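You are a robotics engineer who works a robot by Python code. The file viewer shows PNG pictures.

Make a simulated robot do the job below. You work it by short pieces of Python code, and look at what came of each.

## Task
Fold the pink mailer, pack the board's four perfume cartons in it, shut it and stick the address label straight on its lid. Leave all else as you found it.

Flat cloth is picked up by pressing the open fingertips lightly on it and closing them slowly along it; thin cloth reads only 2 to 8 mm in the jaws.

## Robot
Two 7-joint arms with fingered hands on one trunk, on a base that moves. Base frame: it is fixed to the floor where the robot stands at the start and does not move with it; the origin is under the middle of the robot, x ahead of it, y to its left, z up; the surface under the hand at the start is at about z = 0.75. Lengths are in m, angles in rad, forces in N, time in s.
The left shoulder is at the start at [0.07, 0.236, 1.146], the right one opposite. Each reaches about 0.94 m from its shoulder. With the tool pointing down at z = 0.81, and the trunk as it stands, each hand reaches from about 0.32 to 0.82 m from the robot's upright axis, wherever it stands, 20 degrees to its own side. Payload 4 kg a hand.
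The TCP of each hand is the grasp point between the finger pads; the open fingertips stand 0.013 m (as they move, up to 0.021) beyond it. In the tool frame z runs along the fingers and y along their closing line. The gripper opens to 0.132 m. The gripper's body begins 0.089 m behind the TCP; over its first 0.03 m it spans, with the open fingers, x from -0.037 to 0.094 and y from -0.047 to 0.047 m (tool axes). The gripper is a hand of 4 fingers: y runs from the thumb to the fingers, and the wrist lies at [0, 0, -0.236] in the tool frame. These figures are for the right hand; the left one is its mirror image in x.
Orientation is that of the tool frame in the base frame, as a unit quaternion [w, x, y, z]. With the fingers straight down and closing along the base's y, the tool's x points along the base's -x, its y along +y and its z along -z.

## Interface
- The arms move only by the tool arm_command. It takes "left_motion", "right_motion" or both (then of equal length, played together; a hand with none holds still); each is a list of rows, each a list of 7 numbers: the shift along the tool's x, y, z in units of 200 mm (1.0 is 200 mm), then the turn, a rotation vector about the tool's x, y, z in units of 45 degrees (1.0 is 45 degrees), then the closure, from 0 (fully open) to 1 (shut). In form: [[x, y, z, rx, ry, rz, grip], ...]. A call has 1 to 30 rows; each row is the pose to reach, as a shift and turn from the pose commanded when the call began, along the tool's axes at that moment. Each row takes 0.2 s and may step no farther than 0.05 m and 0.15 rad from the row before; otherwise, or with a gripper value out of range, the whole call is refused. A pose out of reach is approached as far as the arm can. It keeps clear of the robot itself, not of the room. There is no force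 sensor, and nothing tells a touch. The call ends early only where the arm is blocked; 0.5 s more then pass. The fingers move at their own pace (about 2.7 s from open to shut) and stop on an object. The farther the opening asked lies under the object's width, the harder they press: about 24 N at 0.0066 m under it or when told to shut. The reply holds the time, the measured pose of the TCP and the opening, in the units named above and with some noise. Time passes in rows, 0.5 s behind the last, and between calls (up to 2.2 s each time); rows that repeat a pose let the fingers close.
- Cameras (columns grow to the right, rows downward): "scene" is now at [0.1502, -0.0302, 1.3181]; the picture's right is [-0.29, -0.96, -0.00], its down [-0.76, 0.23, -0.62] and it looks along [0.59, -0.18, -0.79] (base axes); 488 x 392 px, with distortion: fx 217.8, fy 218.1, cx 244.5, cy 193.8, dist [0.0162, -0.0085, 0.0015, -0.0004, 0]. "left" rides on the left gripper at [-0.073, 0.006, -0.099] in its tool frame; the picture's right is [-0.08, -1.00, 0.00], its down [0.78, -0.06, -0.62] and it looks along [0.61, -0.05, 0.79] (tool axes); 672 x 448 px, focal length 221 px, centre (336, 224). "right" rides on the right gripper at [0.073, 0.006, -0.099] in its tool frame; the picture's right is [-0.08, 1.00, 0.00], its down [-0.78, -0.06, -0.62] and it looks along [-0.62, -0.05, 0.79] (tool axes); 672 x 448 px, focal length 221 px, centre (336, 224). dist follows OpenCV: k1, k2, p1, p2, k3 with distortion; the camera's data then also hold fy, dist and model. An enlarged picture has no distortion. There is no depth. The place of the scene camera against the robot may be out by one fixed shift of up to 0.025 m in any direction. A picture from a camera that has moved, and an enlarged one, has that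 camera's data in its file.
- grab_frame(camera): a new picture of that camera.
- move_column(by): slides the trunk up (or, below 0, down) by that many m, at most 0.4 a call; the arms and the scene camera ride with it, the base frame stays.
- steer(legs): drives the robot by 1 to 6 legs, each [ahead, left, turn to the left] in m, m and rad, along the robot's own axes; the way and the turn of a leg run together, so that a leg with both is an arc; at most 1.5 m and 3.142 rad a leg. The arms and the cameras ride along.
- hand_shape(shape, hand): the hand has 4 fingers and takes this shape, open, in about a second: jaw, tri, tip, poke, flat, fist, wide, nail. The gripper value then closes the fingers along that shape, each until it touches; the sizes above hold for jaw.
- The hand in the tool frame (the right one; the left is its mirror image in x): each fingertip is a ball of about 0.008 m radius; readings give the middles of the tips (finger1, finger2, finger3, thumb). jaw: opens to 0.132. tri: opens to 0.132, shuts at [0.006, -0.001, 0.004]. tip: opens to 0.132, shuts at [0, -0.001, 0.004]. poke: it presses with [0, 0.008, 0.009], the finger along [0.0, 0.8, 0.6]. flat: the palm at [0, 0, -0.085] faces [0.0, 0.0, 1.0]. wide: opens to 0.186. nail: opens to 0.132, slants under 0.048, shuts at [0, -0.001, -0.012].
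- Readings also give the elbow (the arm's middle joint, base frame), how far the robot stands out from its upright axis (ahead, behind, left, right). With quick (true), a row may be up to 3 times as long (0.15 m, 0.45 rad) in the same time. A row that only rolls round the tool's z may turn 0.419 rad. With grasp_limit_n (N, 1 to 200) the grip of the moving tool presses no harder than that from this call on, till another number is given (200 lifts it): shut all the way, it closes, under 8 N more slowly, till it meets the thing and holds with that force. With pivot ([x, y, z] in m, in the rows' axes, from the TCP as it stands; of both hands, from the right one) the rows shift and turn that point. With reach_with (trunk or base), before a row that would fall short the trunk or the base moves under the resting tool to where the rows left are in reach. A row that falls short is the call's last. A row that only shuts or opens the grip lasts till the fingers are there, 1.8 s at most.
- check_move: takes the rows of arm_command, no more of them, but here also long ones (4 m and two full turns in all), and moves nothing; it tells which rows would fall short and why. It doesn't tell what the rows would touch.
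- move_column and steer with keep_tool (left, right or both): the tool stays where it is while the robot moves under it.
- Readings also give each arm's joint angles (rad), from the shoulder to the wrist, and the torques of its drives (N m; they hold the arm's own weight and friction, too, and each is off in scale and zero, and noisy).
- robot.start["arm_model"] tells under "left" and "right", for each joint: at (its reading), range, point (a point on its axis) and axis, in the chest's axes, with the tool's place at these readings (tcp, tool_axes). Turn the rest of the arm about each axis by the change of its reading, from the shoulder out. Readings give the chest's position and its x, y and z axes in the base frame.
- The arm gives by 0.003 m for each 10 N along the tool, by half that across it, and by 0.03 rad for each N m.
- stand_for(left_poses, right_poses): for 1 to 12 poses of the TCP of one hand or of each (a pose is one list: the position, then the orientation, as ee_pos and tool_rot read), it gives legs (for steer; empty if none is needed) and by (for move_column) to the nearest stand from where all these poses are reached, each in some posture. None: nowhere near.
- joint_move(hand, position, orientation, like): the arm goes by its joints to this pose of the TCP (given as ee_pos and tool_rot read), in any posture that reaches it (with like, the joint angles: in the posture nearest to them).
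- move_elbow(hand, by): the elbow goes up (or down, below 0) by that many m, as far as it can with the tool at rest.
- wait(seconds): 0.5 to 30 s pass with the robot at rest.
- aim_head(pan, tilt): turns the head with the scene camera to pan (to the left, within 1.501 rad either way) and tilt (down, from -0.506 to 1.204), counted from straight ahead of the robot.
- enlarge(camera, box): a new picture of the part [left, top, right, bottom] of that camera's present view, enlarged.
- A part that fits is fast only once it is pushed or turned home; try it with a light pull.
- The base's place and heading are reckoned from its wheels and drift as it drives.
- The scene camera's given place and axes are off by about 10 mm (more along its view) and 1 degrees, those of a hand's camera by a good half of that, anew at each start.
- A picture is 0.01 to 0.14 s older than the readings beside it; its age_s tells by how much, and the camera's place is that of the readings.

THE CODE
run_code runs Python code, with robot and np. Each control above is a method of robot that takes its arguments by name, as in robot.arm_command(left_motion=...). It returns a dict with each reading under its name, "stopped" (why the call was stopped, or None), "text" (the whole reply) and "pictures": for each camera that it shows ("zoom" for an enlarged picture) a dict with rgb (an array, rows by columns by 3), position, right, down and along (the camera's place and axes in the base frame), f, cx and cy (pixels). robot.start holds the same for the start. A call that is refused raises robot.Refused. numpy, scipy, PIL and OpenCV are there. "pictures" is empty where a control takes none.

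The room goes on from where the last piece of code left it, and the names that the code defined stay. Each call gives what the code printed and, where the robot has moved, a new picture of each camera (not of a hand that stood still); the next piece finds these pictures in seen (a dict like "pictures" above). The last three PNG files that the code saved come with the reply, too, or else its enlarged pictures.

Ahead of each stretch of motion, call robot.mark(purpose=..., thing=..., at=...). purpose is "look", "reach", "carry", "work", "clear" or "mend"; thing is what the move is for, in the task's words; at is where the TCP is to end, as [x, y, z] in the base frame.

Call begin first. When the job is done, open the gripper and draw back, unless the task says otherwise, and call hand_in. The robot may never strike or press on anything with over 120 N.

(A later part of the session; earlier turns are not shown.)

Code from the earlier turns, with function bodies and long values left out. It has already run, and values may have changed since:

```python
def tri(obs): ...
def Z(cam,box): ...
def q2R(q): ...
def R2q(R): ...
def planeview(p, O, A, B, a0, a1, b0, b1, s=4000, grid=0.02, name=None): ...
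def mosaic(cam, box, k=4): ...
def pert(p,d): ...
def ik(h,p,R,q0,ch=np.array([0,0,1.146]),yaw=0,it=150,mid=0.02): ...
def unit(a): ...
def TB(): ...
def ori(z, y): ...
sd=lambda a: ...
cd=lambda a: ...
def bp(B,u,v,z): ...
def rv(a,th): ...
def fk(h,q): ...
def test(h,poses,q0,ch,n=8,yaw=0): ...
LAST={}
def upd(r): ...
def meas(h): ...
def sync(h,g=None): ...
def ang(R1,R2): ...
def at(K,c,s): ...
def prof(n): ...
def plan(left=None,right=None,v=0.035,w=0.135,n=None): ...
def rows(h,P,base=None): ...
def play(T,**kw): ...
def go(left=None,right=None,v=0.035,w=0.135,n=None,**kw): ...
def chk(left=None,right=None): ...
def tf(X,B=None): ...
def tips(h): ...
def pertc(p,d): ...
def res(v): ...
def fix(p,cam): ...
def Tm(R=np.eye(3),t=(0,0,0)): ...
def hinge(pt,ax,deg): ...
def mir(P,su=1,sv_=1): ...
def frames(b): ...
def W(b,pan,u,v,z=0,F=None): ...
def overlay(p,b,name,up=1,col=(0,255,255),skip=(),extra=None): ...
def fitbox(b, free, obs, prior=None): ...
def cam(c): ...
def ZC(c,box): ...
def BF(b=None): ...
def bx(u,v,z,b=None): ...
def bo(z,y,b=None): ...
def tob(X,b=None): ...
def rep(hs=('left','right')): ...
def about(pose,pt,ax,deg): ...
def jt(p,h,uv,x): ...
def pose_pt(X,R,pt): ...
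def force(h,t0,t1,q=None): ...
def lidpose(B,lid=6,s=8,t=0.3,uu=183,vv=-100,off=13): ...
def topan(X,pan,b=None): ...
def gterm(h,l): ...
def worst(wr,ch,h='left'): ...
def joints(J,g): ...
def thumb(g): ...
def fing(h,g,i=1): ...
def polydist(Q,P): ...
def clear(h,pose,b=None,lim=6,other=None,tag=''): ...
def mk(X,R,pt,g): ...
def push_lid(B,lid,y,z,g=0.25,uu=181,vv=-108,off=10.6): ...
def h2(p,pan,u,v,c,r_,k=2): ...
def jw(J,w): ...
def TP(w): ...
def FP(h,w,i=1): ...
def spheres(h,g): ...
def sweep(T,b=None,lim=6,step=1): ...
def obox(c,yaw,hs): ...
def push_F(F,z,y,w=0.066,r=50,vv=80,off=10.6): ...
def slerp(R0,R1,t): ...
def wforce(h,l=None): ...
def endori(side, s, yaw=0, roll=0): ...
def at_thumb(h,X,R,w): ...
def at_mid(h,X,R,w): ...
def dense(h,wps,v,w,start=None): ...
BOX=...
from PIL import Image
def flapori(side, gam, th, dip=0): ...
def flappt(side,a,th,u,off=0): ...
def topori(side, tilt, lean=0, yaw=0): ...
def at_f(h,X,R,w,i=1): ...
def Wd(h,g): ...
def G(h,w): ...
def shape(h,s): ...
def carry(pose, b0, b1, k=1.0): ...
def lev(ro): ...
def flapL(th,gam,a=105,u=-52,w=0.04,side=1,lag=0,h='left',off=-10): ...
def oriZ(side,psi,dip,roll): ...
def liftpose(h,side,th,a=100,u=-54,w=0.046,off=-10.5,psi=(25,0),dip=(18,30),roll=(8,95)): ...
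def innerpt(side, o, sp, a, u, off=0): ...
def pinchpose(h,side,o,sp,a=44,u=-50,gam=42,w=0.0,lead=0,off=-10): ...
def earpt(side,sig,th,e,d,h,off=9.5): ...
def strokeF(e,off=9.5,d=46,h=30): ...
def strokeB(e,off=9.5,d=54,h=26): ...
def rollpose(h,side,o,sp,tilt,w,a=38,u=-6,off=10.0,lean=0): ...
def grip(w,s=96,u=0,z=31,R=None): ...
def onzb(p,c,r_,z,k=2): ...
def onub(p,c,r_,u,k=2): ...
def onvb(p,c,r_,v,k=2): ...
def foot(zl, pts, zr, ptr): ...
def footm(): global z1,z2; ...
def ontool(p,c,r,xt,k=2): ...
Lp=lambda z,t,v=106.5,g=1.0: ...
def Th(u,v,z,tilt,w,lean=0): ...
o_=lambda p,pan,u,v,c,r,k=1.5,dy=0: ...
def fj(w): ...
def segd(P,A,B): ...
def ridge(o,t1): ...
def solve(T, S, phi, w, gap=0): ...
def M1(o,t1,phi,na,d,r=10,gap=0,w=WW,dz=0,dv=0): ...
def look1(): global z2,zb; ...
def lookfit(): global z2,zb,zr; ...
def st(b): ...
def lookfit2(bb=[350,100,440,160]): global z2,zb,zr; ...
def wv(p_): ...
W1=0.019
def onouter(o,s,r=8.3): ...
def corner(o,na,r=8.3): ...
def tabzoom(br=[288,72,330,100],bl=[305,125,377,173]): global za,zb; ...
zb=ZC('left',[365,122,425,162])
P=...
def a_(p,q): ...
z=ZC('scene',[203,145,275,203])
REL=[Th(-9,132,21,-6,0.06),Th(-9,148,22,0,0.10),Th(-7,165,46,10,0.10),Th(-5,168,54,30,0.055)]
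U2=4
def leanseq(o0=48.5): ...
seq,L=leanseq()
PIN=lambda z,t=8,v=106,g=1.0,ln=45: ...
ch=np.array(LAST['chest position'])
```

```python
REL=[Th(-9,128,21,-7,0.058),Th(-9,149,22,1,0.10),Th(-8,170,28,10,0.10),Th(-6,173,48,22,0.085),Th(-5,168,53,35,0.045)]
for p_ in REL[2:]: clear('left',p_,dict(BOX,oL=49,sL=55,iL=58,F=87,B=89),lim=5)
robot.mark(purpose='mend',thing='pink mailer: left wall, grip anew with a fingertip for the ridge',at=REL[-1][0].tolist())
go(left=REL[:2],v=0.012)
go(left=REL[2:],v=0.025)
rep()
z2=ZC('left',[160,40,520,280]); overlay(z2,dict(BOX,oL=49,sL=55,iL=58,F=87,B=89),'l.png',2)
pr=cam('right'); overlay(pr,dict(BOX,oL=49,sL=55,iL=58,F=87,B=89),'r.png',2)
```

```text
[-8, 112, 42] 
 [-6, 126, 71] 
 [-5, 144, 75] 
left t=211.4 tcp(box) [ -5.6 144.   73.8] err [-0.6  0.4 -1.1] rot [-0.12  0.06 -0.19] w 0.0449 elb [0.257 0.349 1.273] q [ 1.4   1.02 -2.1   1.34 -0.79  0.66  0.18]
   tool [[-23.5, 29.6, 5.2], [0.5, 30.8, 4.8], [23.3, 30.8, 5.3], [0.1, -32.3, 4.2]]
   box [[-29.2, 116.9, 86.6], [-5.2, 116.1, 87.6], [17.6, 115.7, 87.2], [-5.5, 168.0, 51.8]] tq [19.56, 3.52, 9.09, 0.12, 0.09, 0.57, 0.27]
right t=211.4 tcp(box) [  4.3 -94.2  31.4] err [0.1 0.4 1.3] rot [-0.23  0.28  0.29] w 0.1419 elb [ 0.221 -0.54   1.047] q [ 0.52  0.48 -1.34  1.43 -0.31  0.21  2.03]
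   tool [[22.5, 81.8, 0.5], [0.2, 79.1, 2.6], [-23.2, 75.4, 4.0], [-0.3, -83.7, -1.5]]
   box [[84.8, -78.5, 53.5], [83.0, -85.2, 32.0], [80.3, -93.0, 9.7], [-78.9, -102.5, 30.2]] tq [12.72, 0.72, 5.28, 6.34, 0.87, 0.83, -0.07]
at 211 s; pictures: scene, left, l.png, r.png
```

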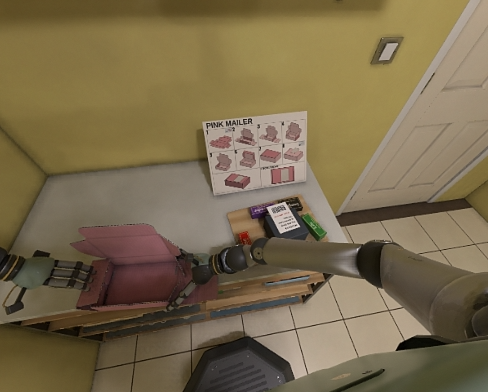

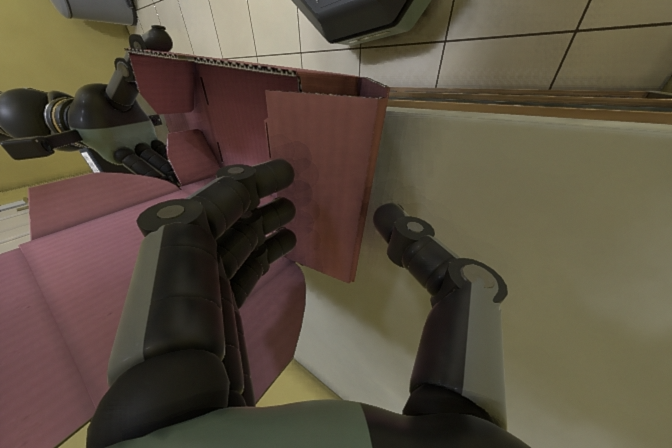

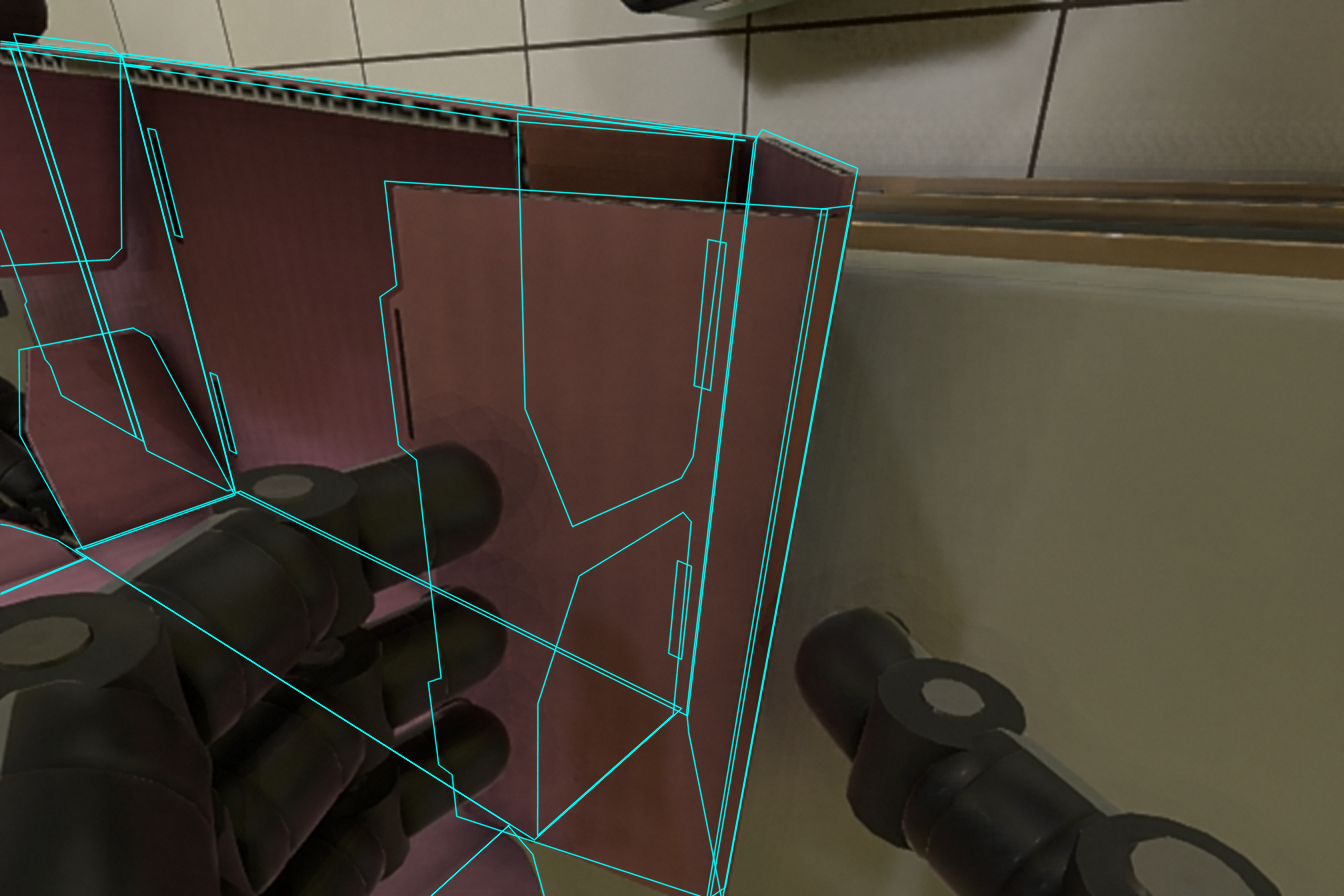

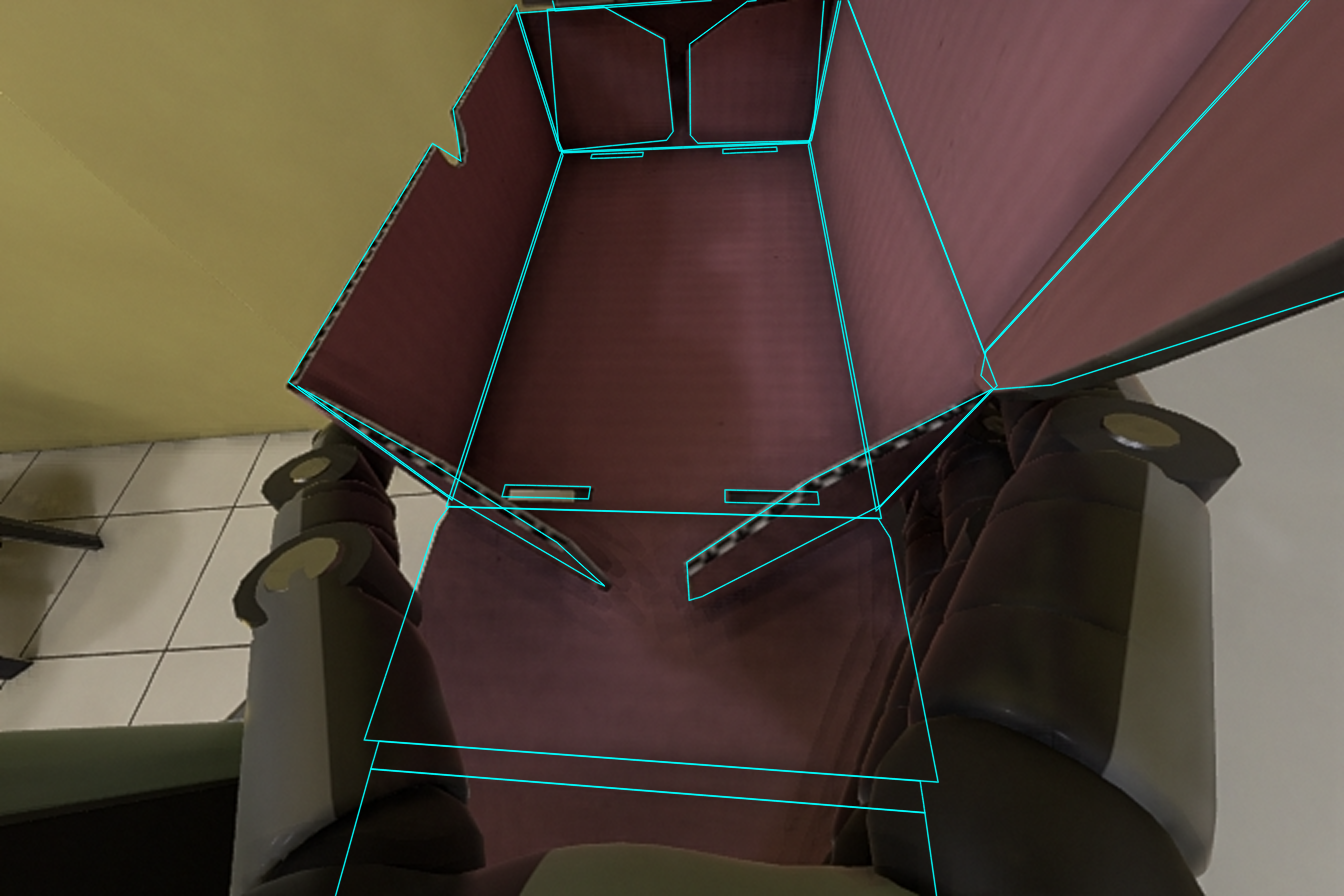

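```python
seq,L=leanseq()
robot.mark(purpose='work',thing='pink mailer: roll the left wall in',at=L[-1][0].tolist())
go(left=[L[0],(*L[1],0.004)]+[(*p_,0.016) for p_ in L[2:]],w=0.125)
rep()
z2=ZC('left',[200,120,500,320]); overlay(z2,dict(BOX,oL=90,sL=60,iL=72,F=87,B=89),'l.png',2)
z1=ZC('right',[265,0,415,100]); Image.fromarray(np.clip(z1['rgb']*1.8,0,255).astype(np.uint8)).resize((1344,896),Image.LANCZOS).save('r.png')
```

```text
left t=214.4 tcp(box) [  0.1 100.   70.2] err [-0.8  2.2  2.4] rot [0.09 0.05 0.52] w 0.0197 elb [0.138 0.396 1.245] q [ 0.89  1.33 -1.93  1.97  0.25 -0.3  -0.04]
   tool [[-22.7, 16.9, 5.4], [0.2, 17.3, 4.9], [23.2, 16.9, 5.4], [-0.6, -22.1, 4.4]]
   box [[-11.9, 78.4, 55.4], [3.9, 82.4, 71.4], [20.5, 87.1, 86.7], [2.6, 120.4, 61.1]] tq [8.68, 8.79, 6.16, 5.58, 0.83, 1.05, 0.29]
right t=214.4 tcp(box) [  4.6 -96.9  31.3] err [ 0.1 -2.3  1.2] rot [-0.4   0.28 -0.01] w 0.1421 elb [ 0.225 -0.537  1.048] q [ 0.51  0.48 -1.34  1.42 -0.3   0.22  2.03]
   tool [[22.5, 81.8, 0.5], [0.2, 79.1, 2.6], [-23.2, 75.4, 4.0], [-0.3, -83.7, -1.5]]
   box [[85.1, -81.6, 53.4], [83.3, -88.3, 31.9], [80.6, -96.1, 9.7], [-78.7, -104.8, 30.1]] tq [12.82, -1.11, 5.05, 7.44, 0.87, 0.88, -0.12]
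at 214 s; pictures: scene, left, l.png, r.png
```

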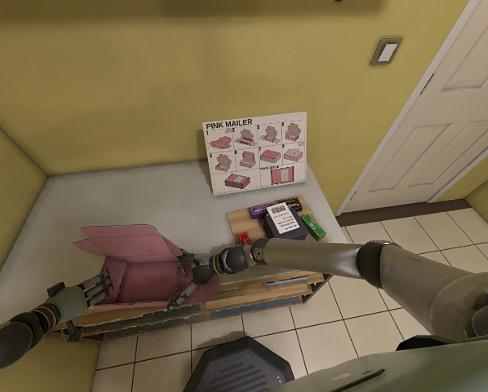

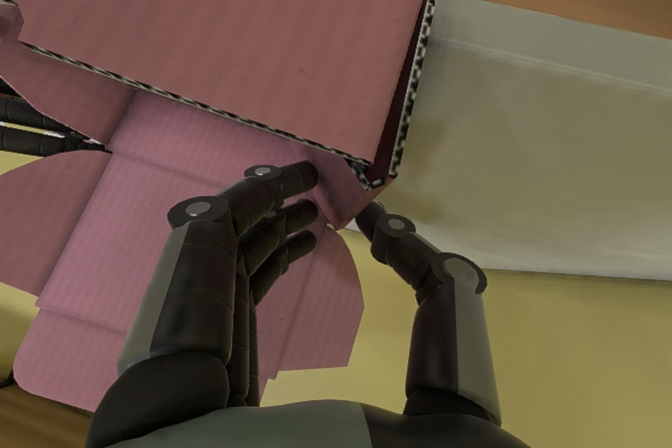

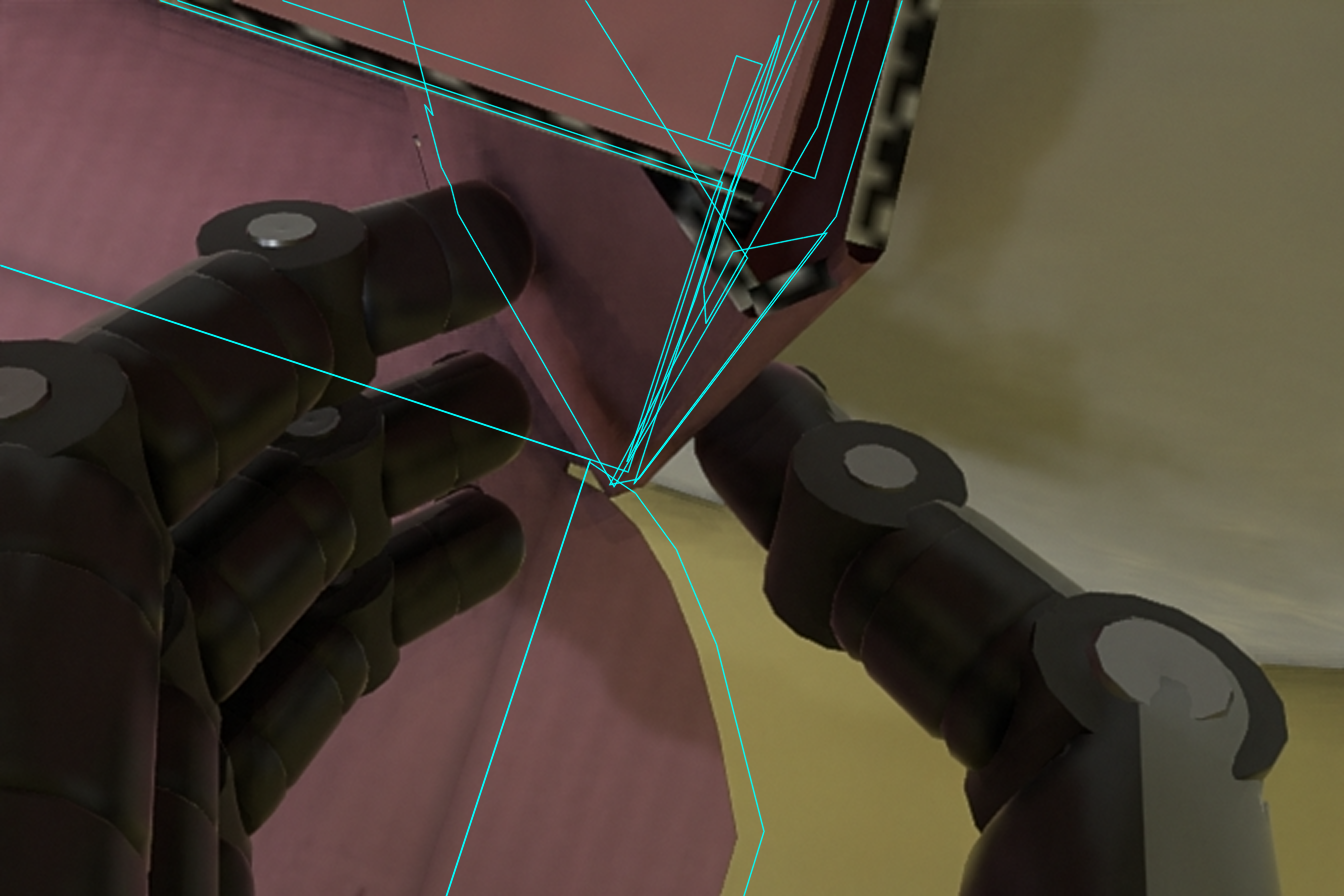

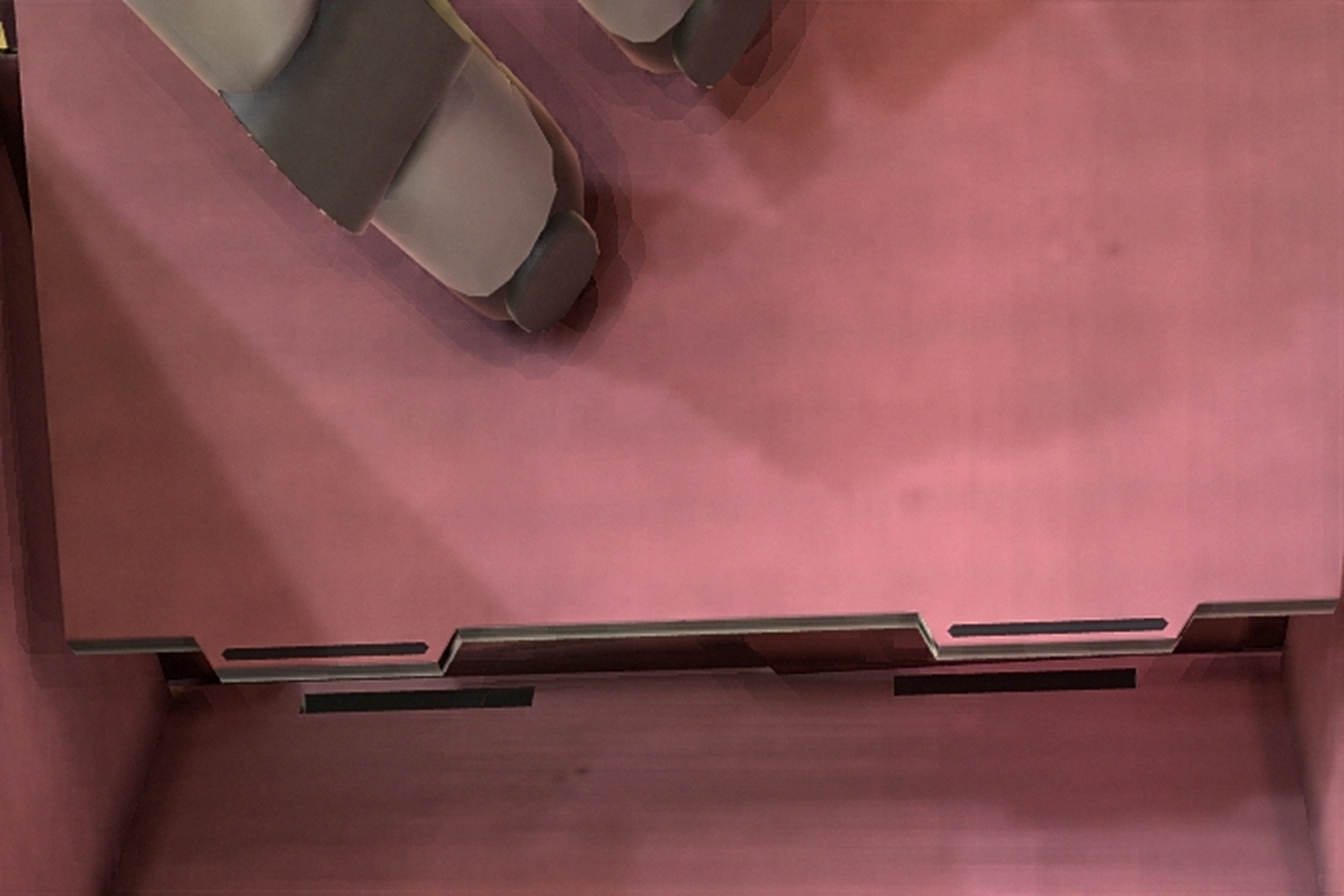

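```python
robot.mark(purpose='work',thing='pink mailer: left tabs into slots',at=PIN(60)[0].tolist())
go(left=[PIN(63,t=11,v=102,g=G('left',0.006)),PIN(60.5,t=8,v=105.5)],n=5)
rep()
def look3():
    global z1,z2
    z2=ZC('left',[270,110,420,210]); Image.fromarray(np.clip(z2['rgb']*1.7,0,255).astype(np.uint8)).resize((1344,896),Image.LANCZOS).save('l.png')
    z1=ZC('right',[270,0,420,100]); Image.fromarray(np.clip(z1['rgb']*1.8,0,255).astype(np.uint8)).resize((1344,896),Image.LANCZOS).save('r.png')
look3()
```

```text
left t=215.9 tcp(box) [  1.  105.   66.4] err [-1.  -0.7  3.8] rot [-0.7   0.09  0.4 ] w 0.0137 elb [0.144 0.392 1.242] q [ 0.88  1.31 -1.93  1.98  0.28 -0.4  -0.12]
   tool [[-23.0, 14.4, 5.2], [0.2, 10.3, 3.0], [22.7, 2.4, -0.4], [0.6, -12.4, 1.5]]
   box [[-11.5, 87.6, 48.9], [3.3, 94.5, 66.0], [16.8, 105.2, 82.9], [2.4, 117.1, 63.9]] tq [8.64, 10.35, 5.8, 3.12, 0.25, -0.41, -0.01]
right t=215.9 tcp(box) [  4.3 -94.8  30.4] err [-0.  -0.2  0.3] rot [-0.18  0.2   0.13] w 0.1424 elb [ 0.227 -0.536  1.049] q [ 0.51  0.48 -1.34  1.42 -0.3   0.22  2.03]
   tool [[22.5, 81.8, 0.5], [0.2, 79.1, 2.6], [-23.2, 75.4, 4.0], [-0.3, -83.7, -1.5]]
   box [[84.7, -79.4, 52.6], [82.9, -86.0, 31.1], [80.3, -93.8, 8.9], [-79.0, -102.9, 29.1]] tq [12.97, -0.65, 5.38, 6.61, 0.99, 1.03, -0.1]
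at 216 s; pictures: scene, left, l.png, r.png
```

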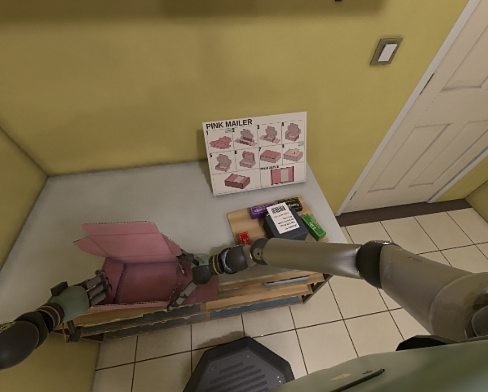

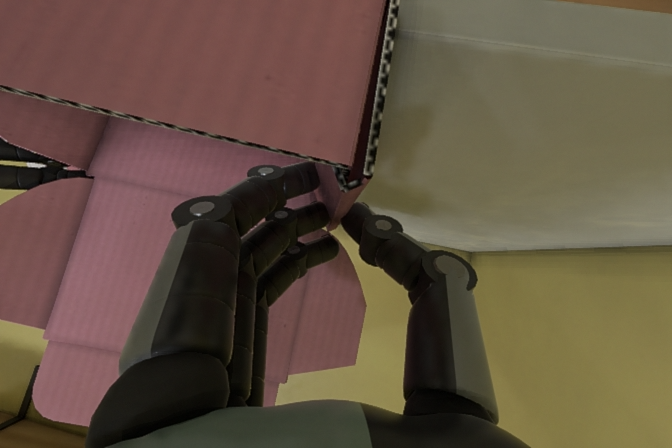

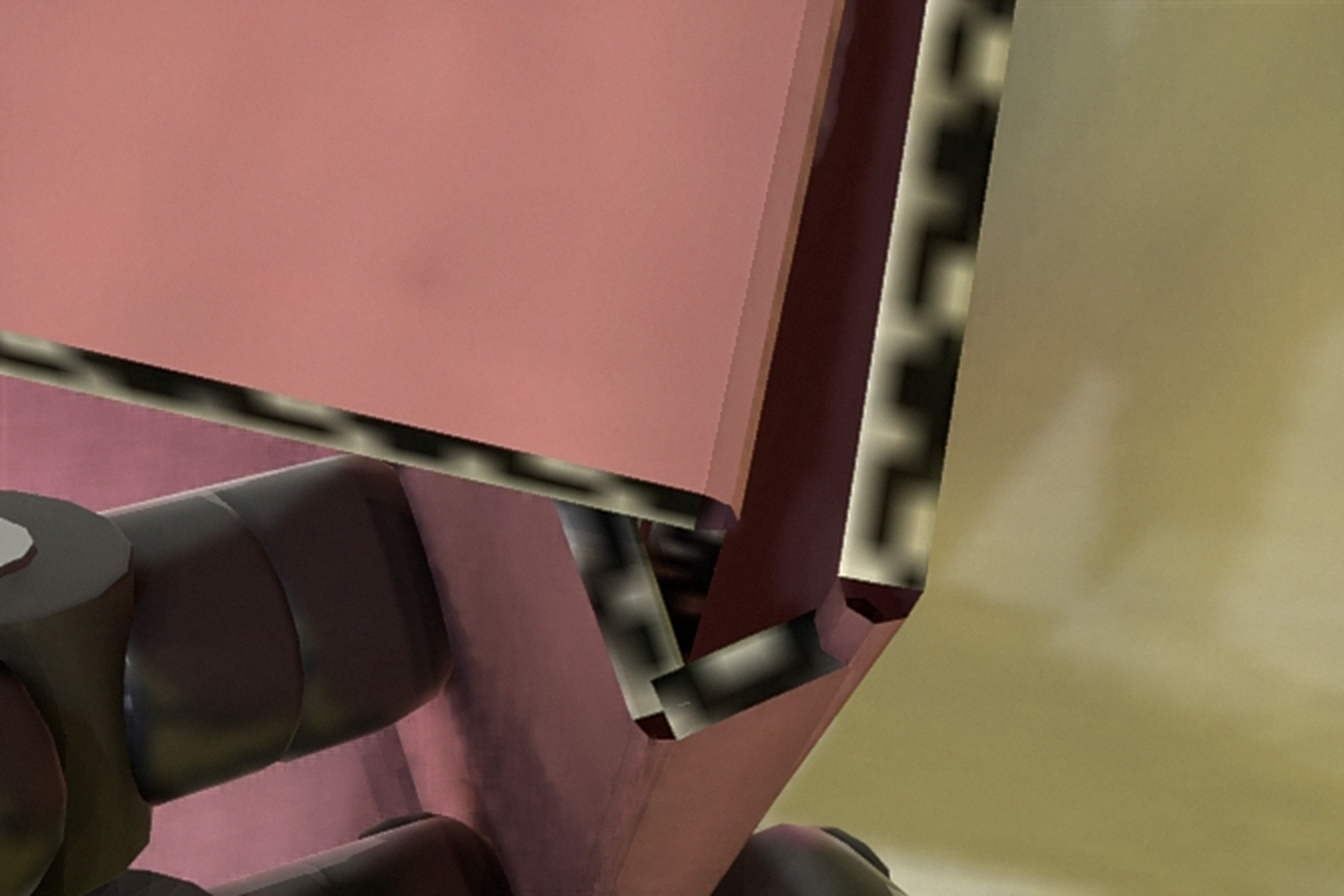

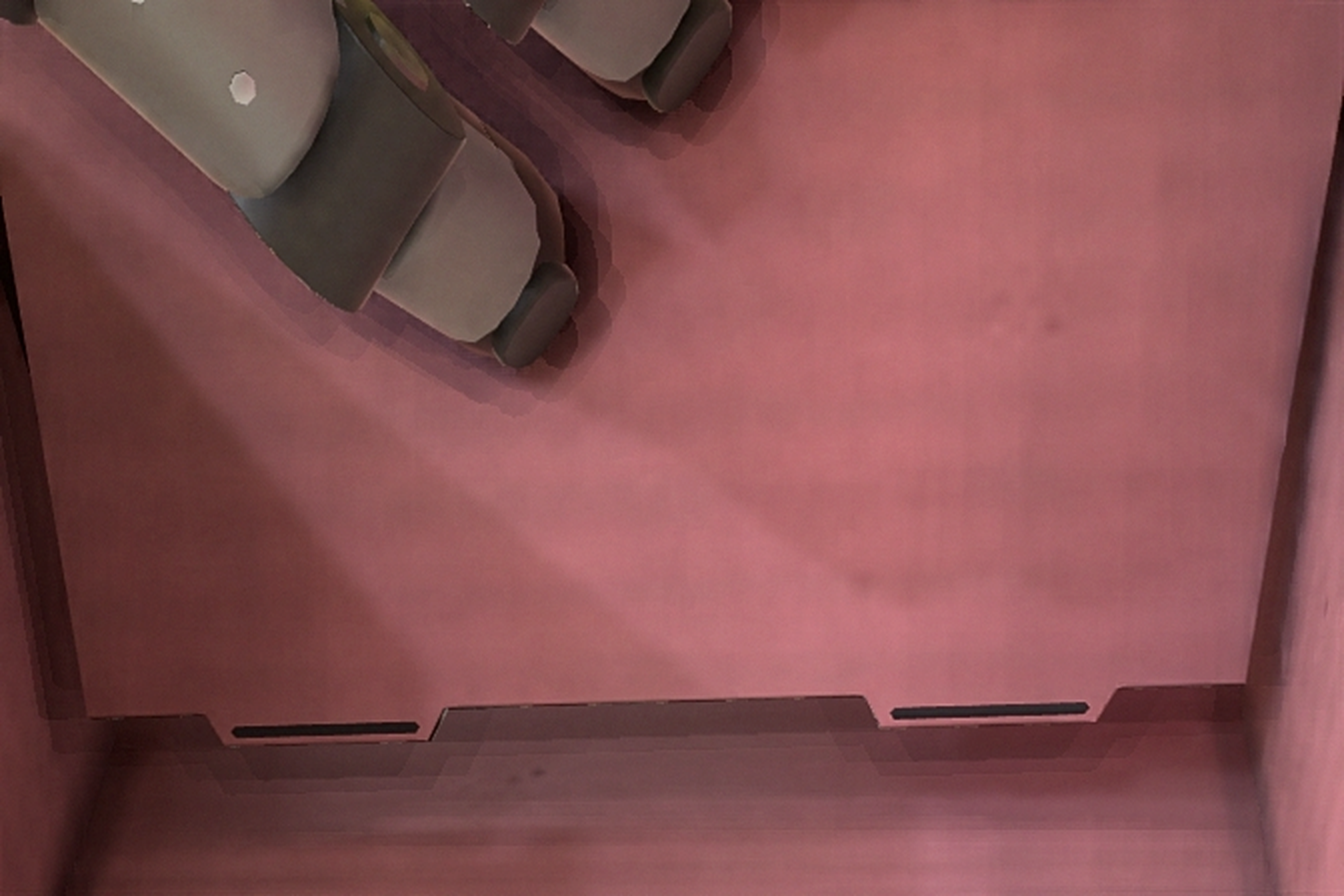

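```python
go(left=[PIN(55,t=-4,v=105.5)],n=3)
rep(); look3()
```

```text
left t=216.9 tcp(box) [  1.7 103.1  65.2] err [-0.4 -2.3  8.1] rot [-1.41 -0.15  0.61] w 0.0141 elb [0.157 0.387 1.229] q [ 0.88  1.25 -1.98  2.02  0.37 -0.64 -0.31]
   tool [[-23.0, 15.6, 4.6], [-0.1, 8.7, 2.2], [22.7, 2.4, -0.4], [0.6, -12.4, 1.5]]
   box [[-11.0, 88.2, 44.9], [3.3, 94.5, 63.2], [17.4, 100.1, 81.5], [3.1, 115.5, 65.1]] tq [4.11, 9.08, 2.02, -0.03, -1.41, -1.03, -0.22]
right t=216.9 tcp(box) [  4.2 -94.9  30.6] err [-0.1 -0.3  0.5] rot [-0.05  0.34  0.23] w 0.1423 elb [ 0.222 -0.535  1.051] q [ 0.52  0.48 -1.34  1.41 -0.31  0.22  2.03]
   tool [[22.5, 81.8, 0.5], [0.2, 79.1, 2.6], [-23.2, 75.4, 4.0], [-0.3, -83.7, -1.5]]
   box [[84.7, -79.4, 52.6], [82.8, -86.0, 31.1], [80.1, -93.8, 8.9], [-79.1, -103.2, 29.5]] tq [13.35, -0.86, 5.27, 6.63, 0.69, 1.16, -0.11]
at 217 s; pictures: scene, left, l.png, r.png
```

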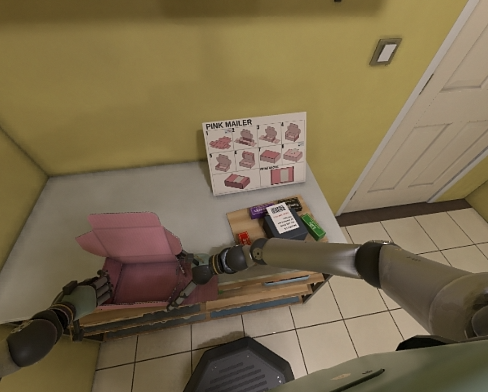

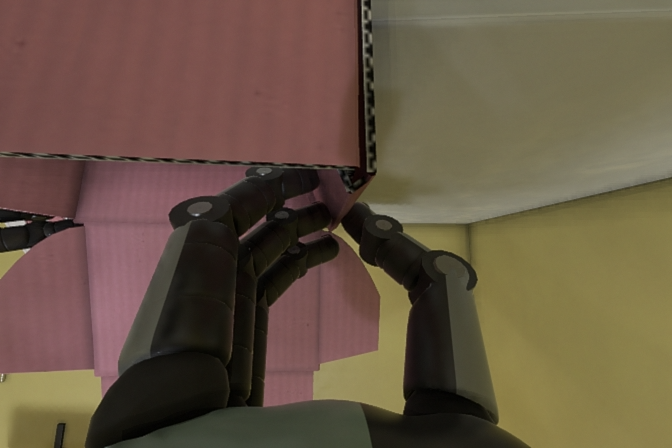

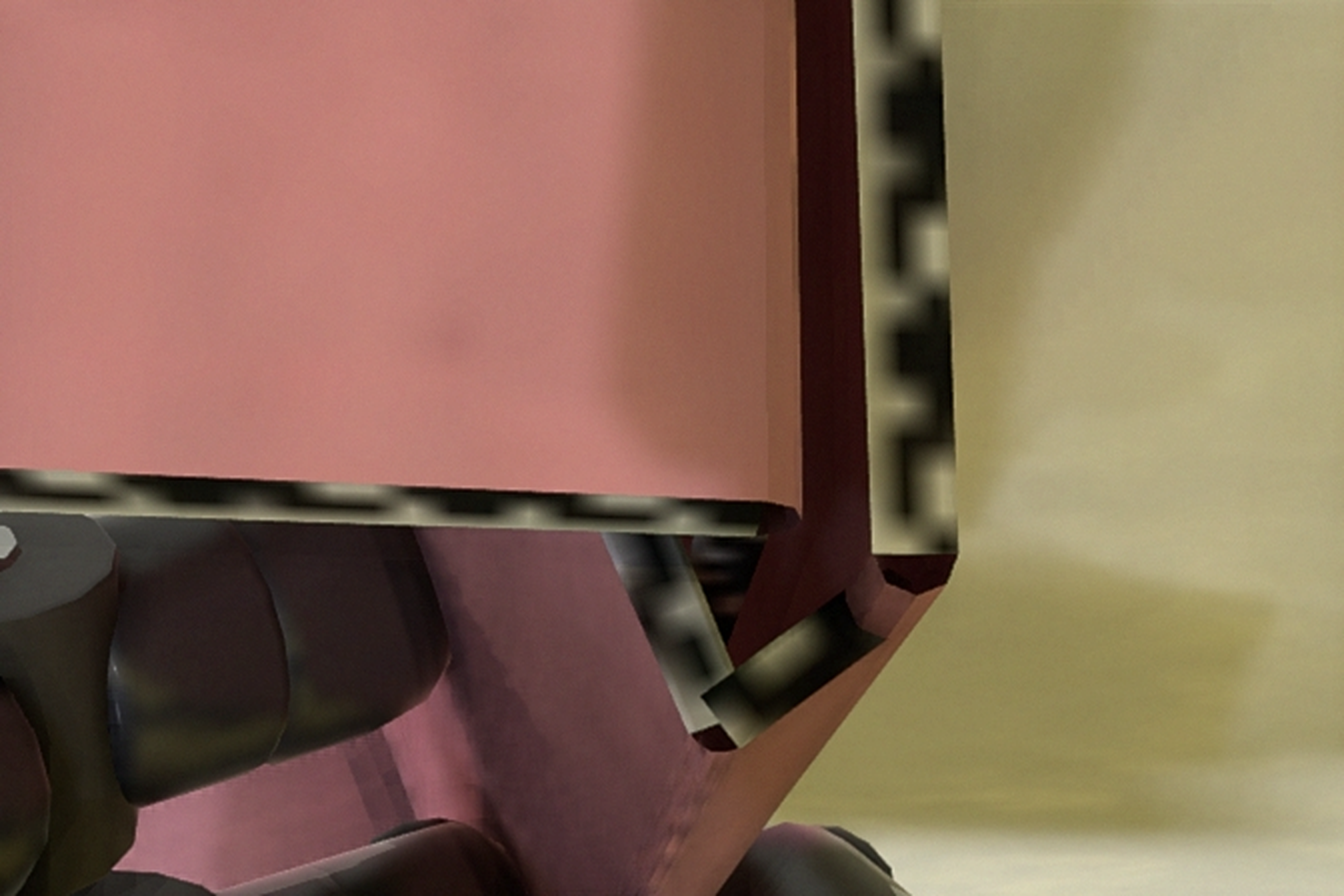

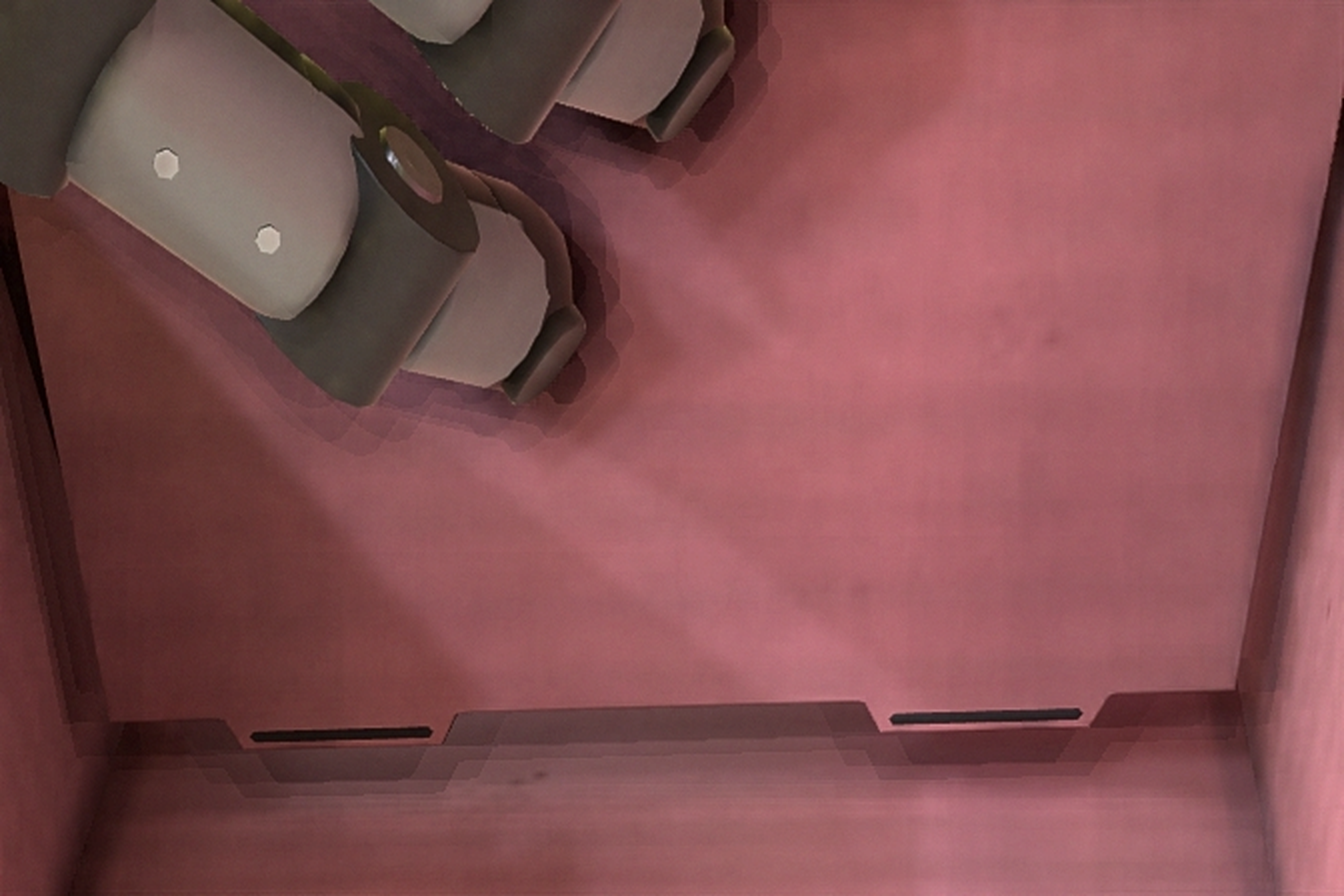

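```python
import inspect
print(BOX)
look3()
```

```text
{'u': -165.8, 'v': -58.7, 'yaw': -5.7, 'pitch': 0, 'z': 0, 'B': 90, 'lid': -3.1, 'dR': 31.0, 'tuck': 2.1, 'dL': 1.6, 'F': 91, 'eFL': 90, 'eBL': 90, 'oL': 51.3, 'sL': 27.2, 'iL': 79.9, 'eFR': 63.8, 'eBR': 61.4}
at 217 s; pictures: l.png, r.png
```

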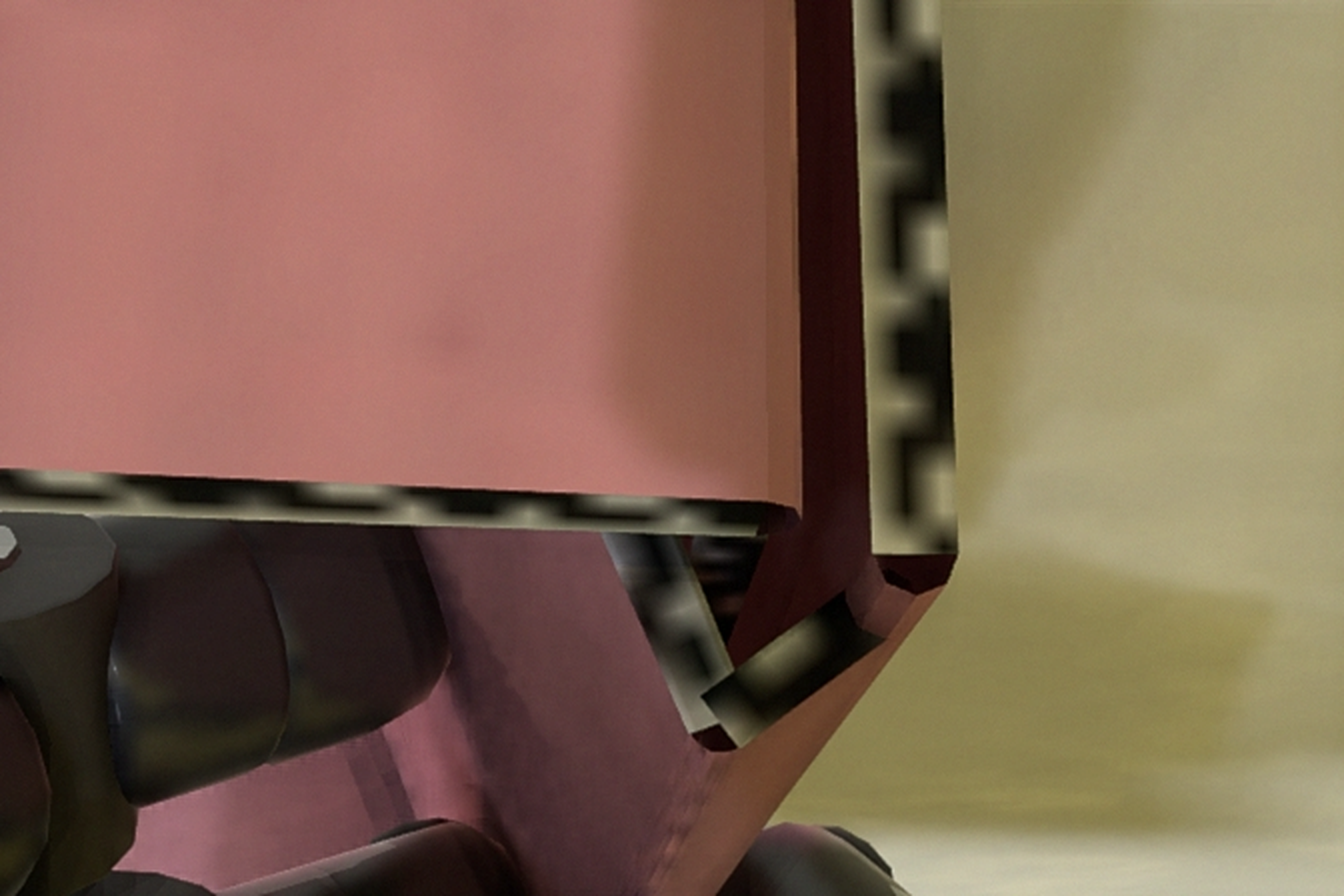

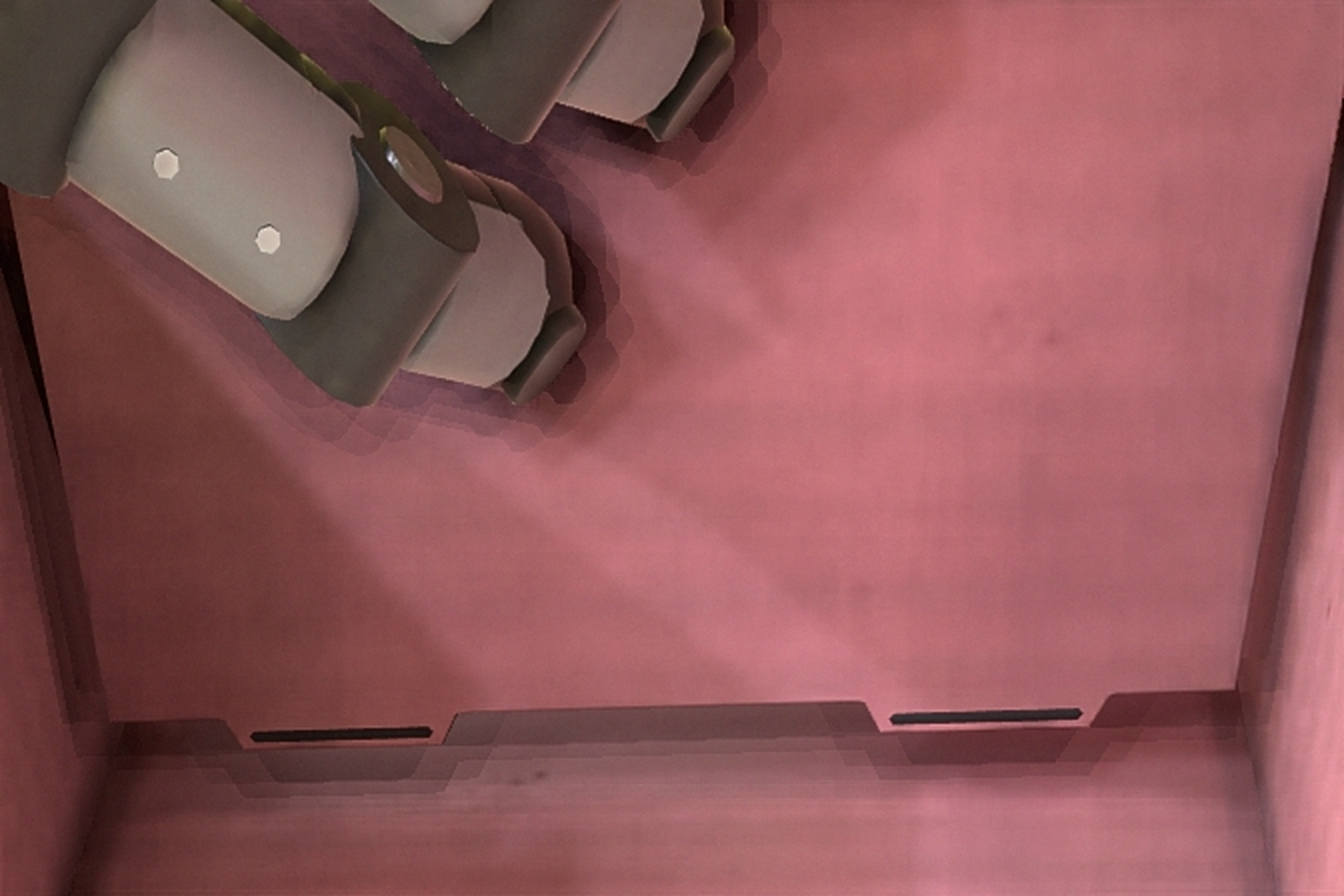

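```python
for c,n in (('scene','s.png'),('left','l.png'),('right','r.png')):
    p=cam(c)
    im=Image.fromarray(p['rgb']); im.resize((im.width*2,im.height*2),Image.LANCZOS).save(n)
rep()
```

```text
left t=216.9 tcp(box) [  1.7 103.1  65.2] err [-0.4 -2.3  8.1] rot [-1.41 -0.15  0.61] w 0.0141 elb [0.157 0.387 1.229] q [ 0.88  1.25 -1.98  2.02  0.37 -0.64 -0.31]
   tool [[-23.0, 15.6, 4.6], [-0.1, 8.7, 2.2], [22.7, 2.4, -0.4], [0.6, -12.4, 1.5]]
   box [[-11.0, 88.2, 44.9], [3.3, 94.5, 63.2], [17.4, 100.1, 81.5], [3.1, 115.5, 65.1]] tq [4.11, 9.08, 2.02, -0.03, -1.41, -1.03, -0.22]
right t=216.9 tcp(box) [  4.2 -94.9  30.6] err [-0.1 -0.3  0.5] rot [-0.05  0.34  0.23] w 0.1423 elb [ 0.222 -0.535  1.051] q [ 0.52  0.48 -1.34  1.41 -0.31  0.22  2.03]
   tool [[22.5, 81.8, 0.5], [0.2, 79.1, 2.6], [-23.2, 75.4, 4.0], [-0.3, -83.7, -1.5]]
   box [[84.7, -79.4, 52.6], [82.8, -86.0, 31.1], [80.1, -93.8, 8.9], [-79.1, -103.2, 29.5]] tq [13.35, -0.86, 5.27, 6.63, 0.69, 1.16, -0.11]
at 217 s; pictures: s.png, l.png, r.png
```

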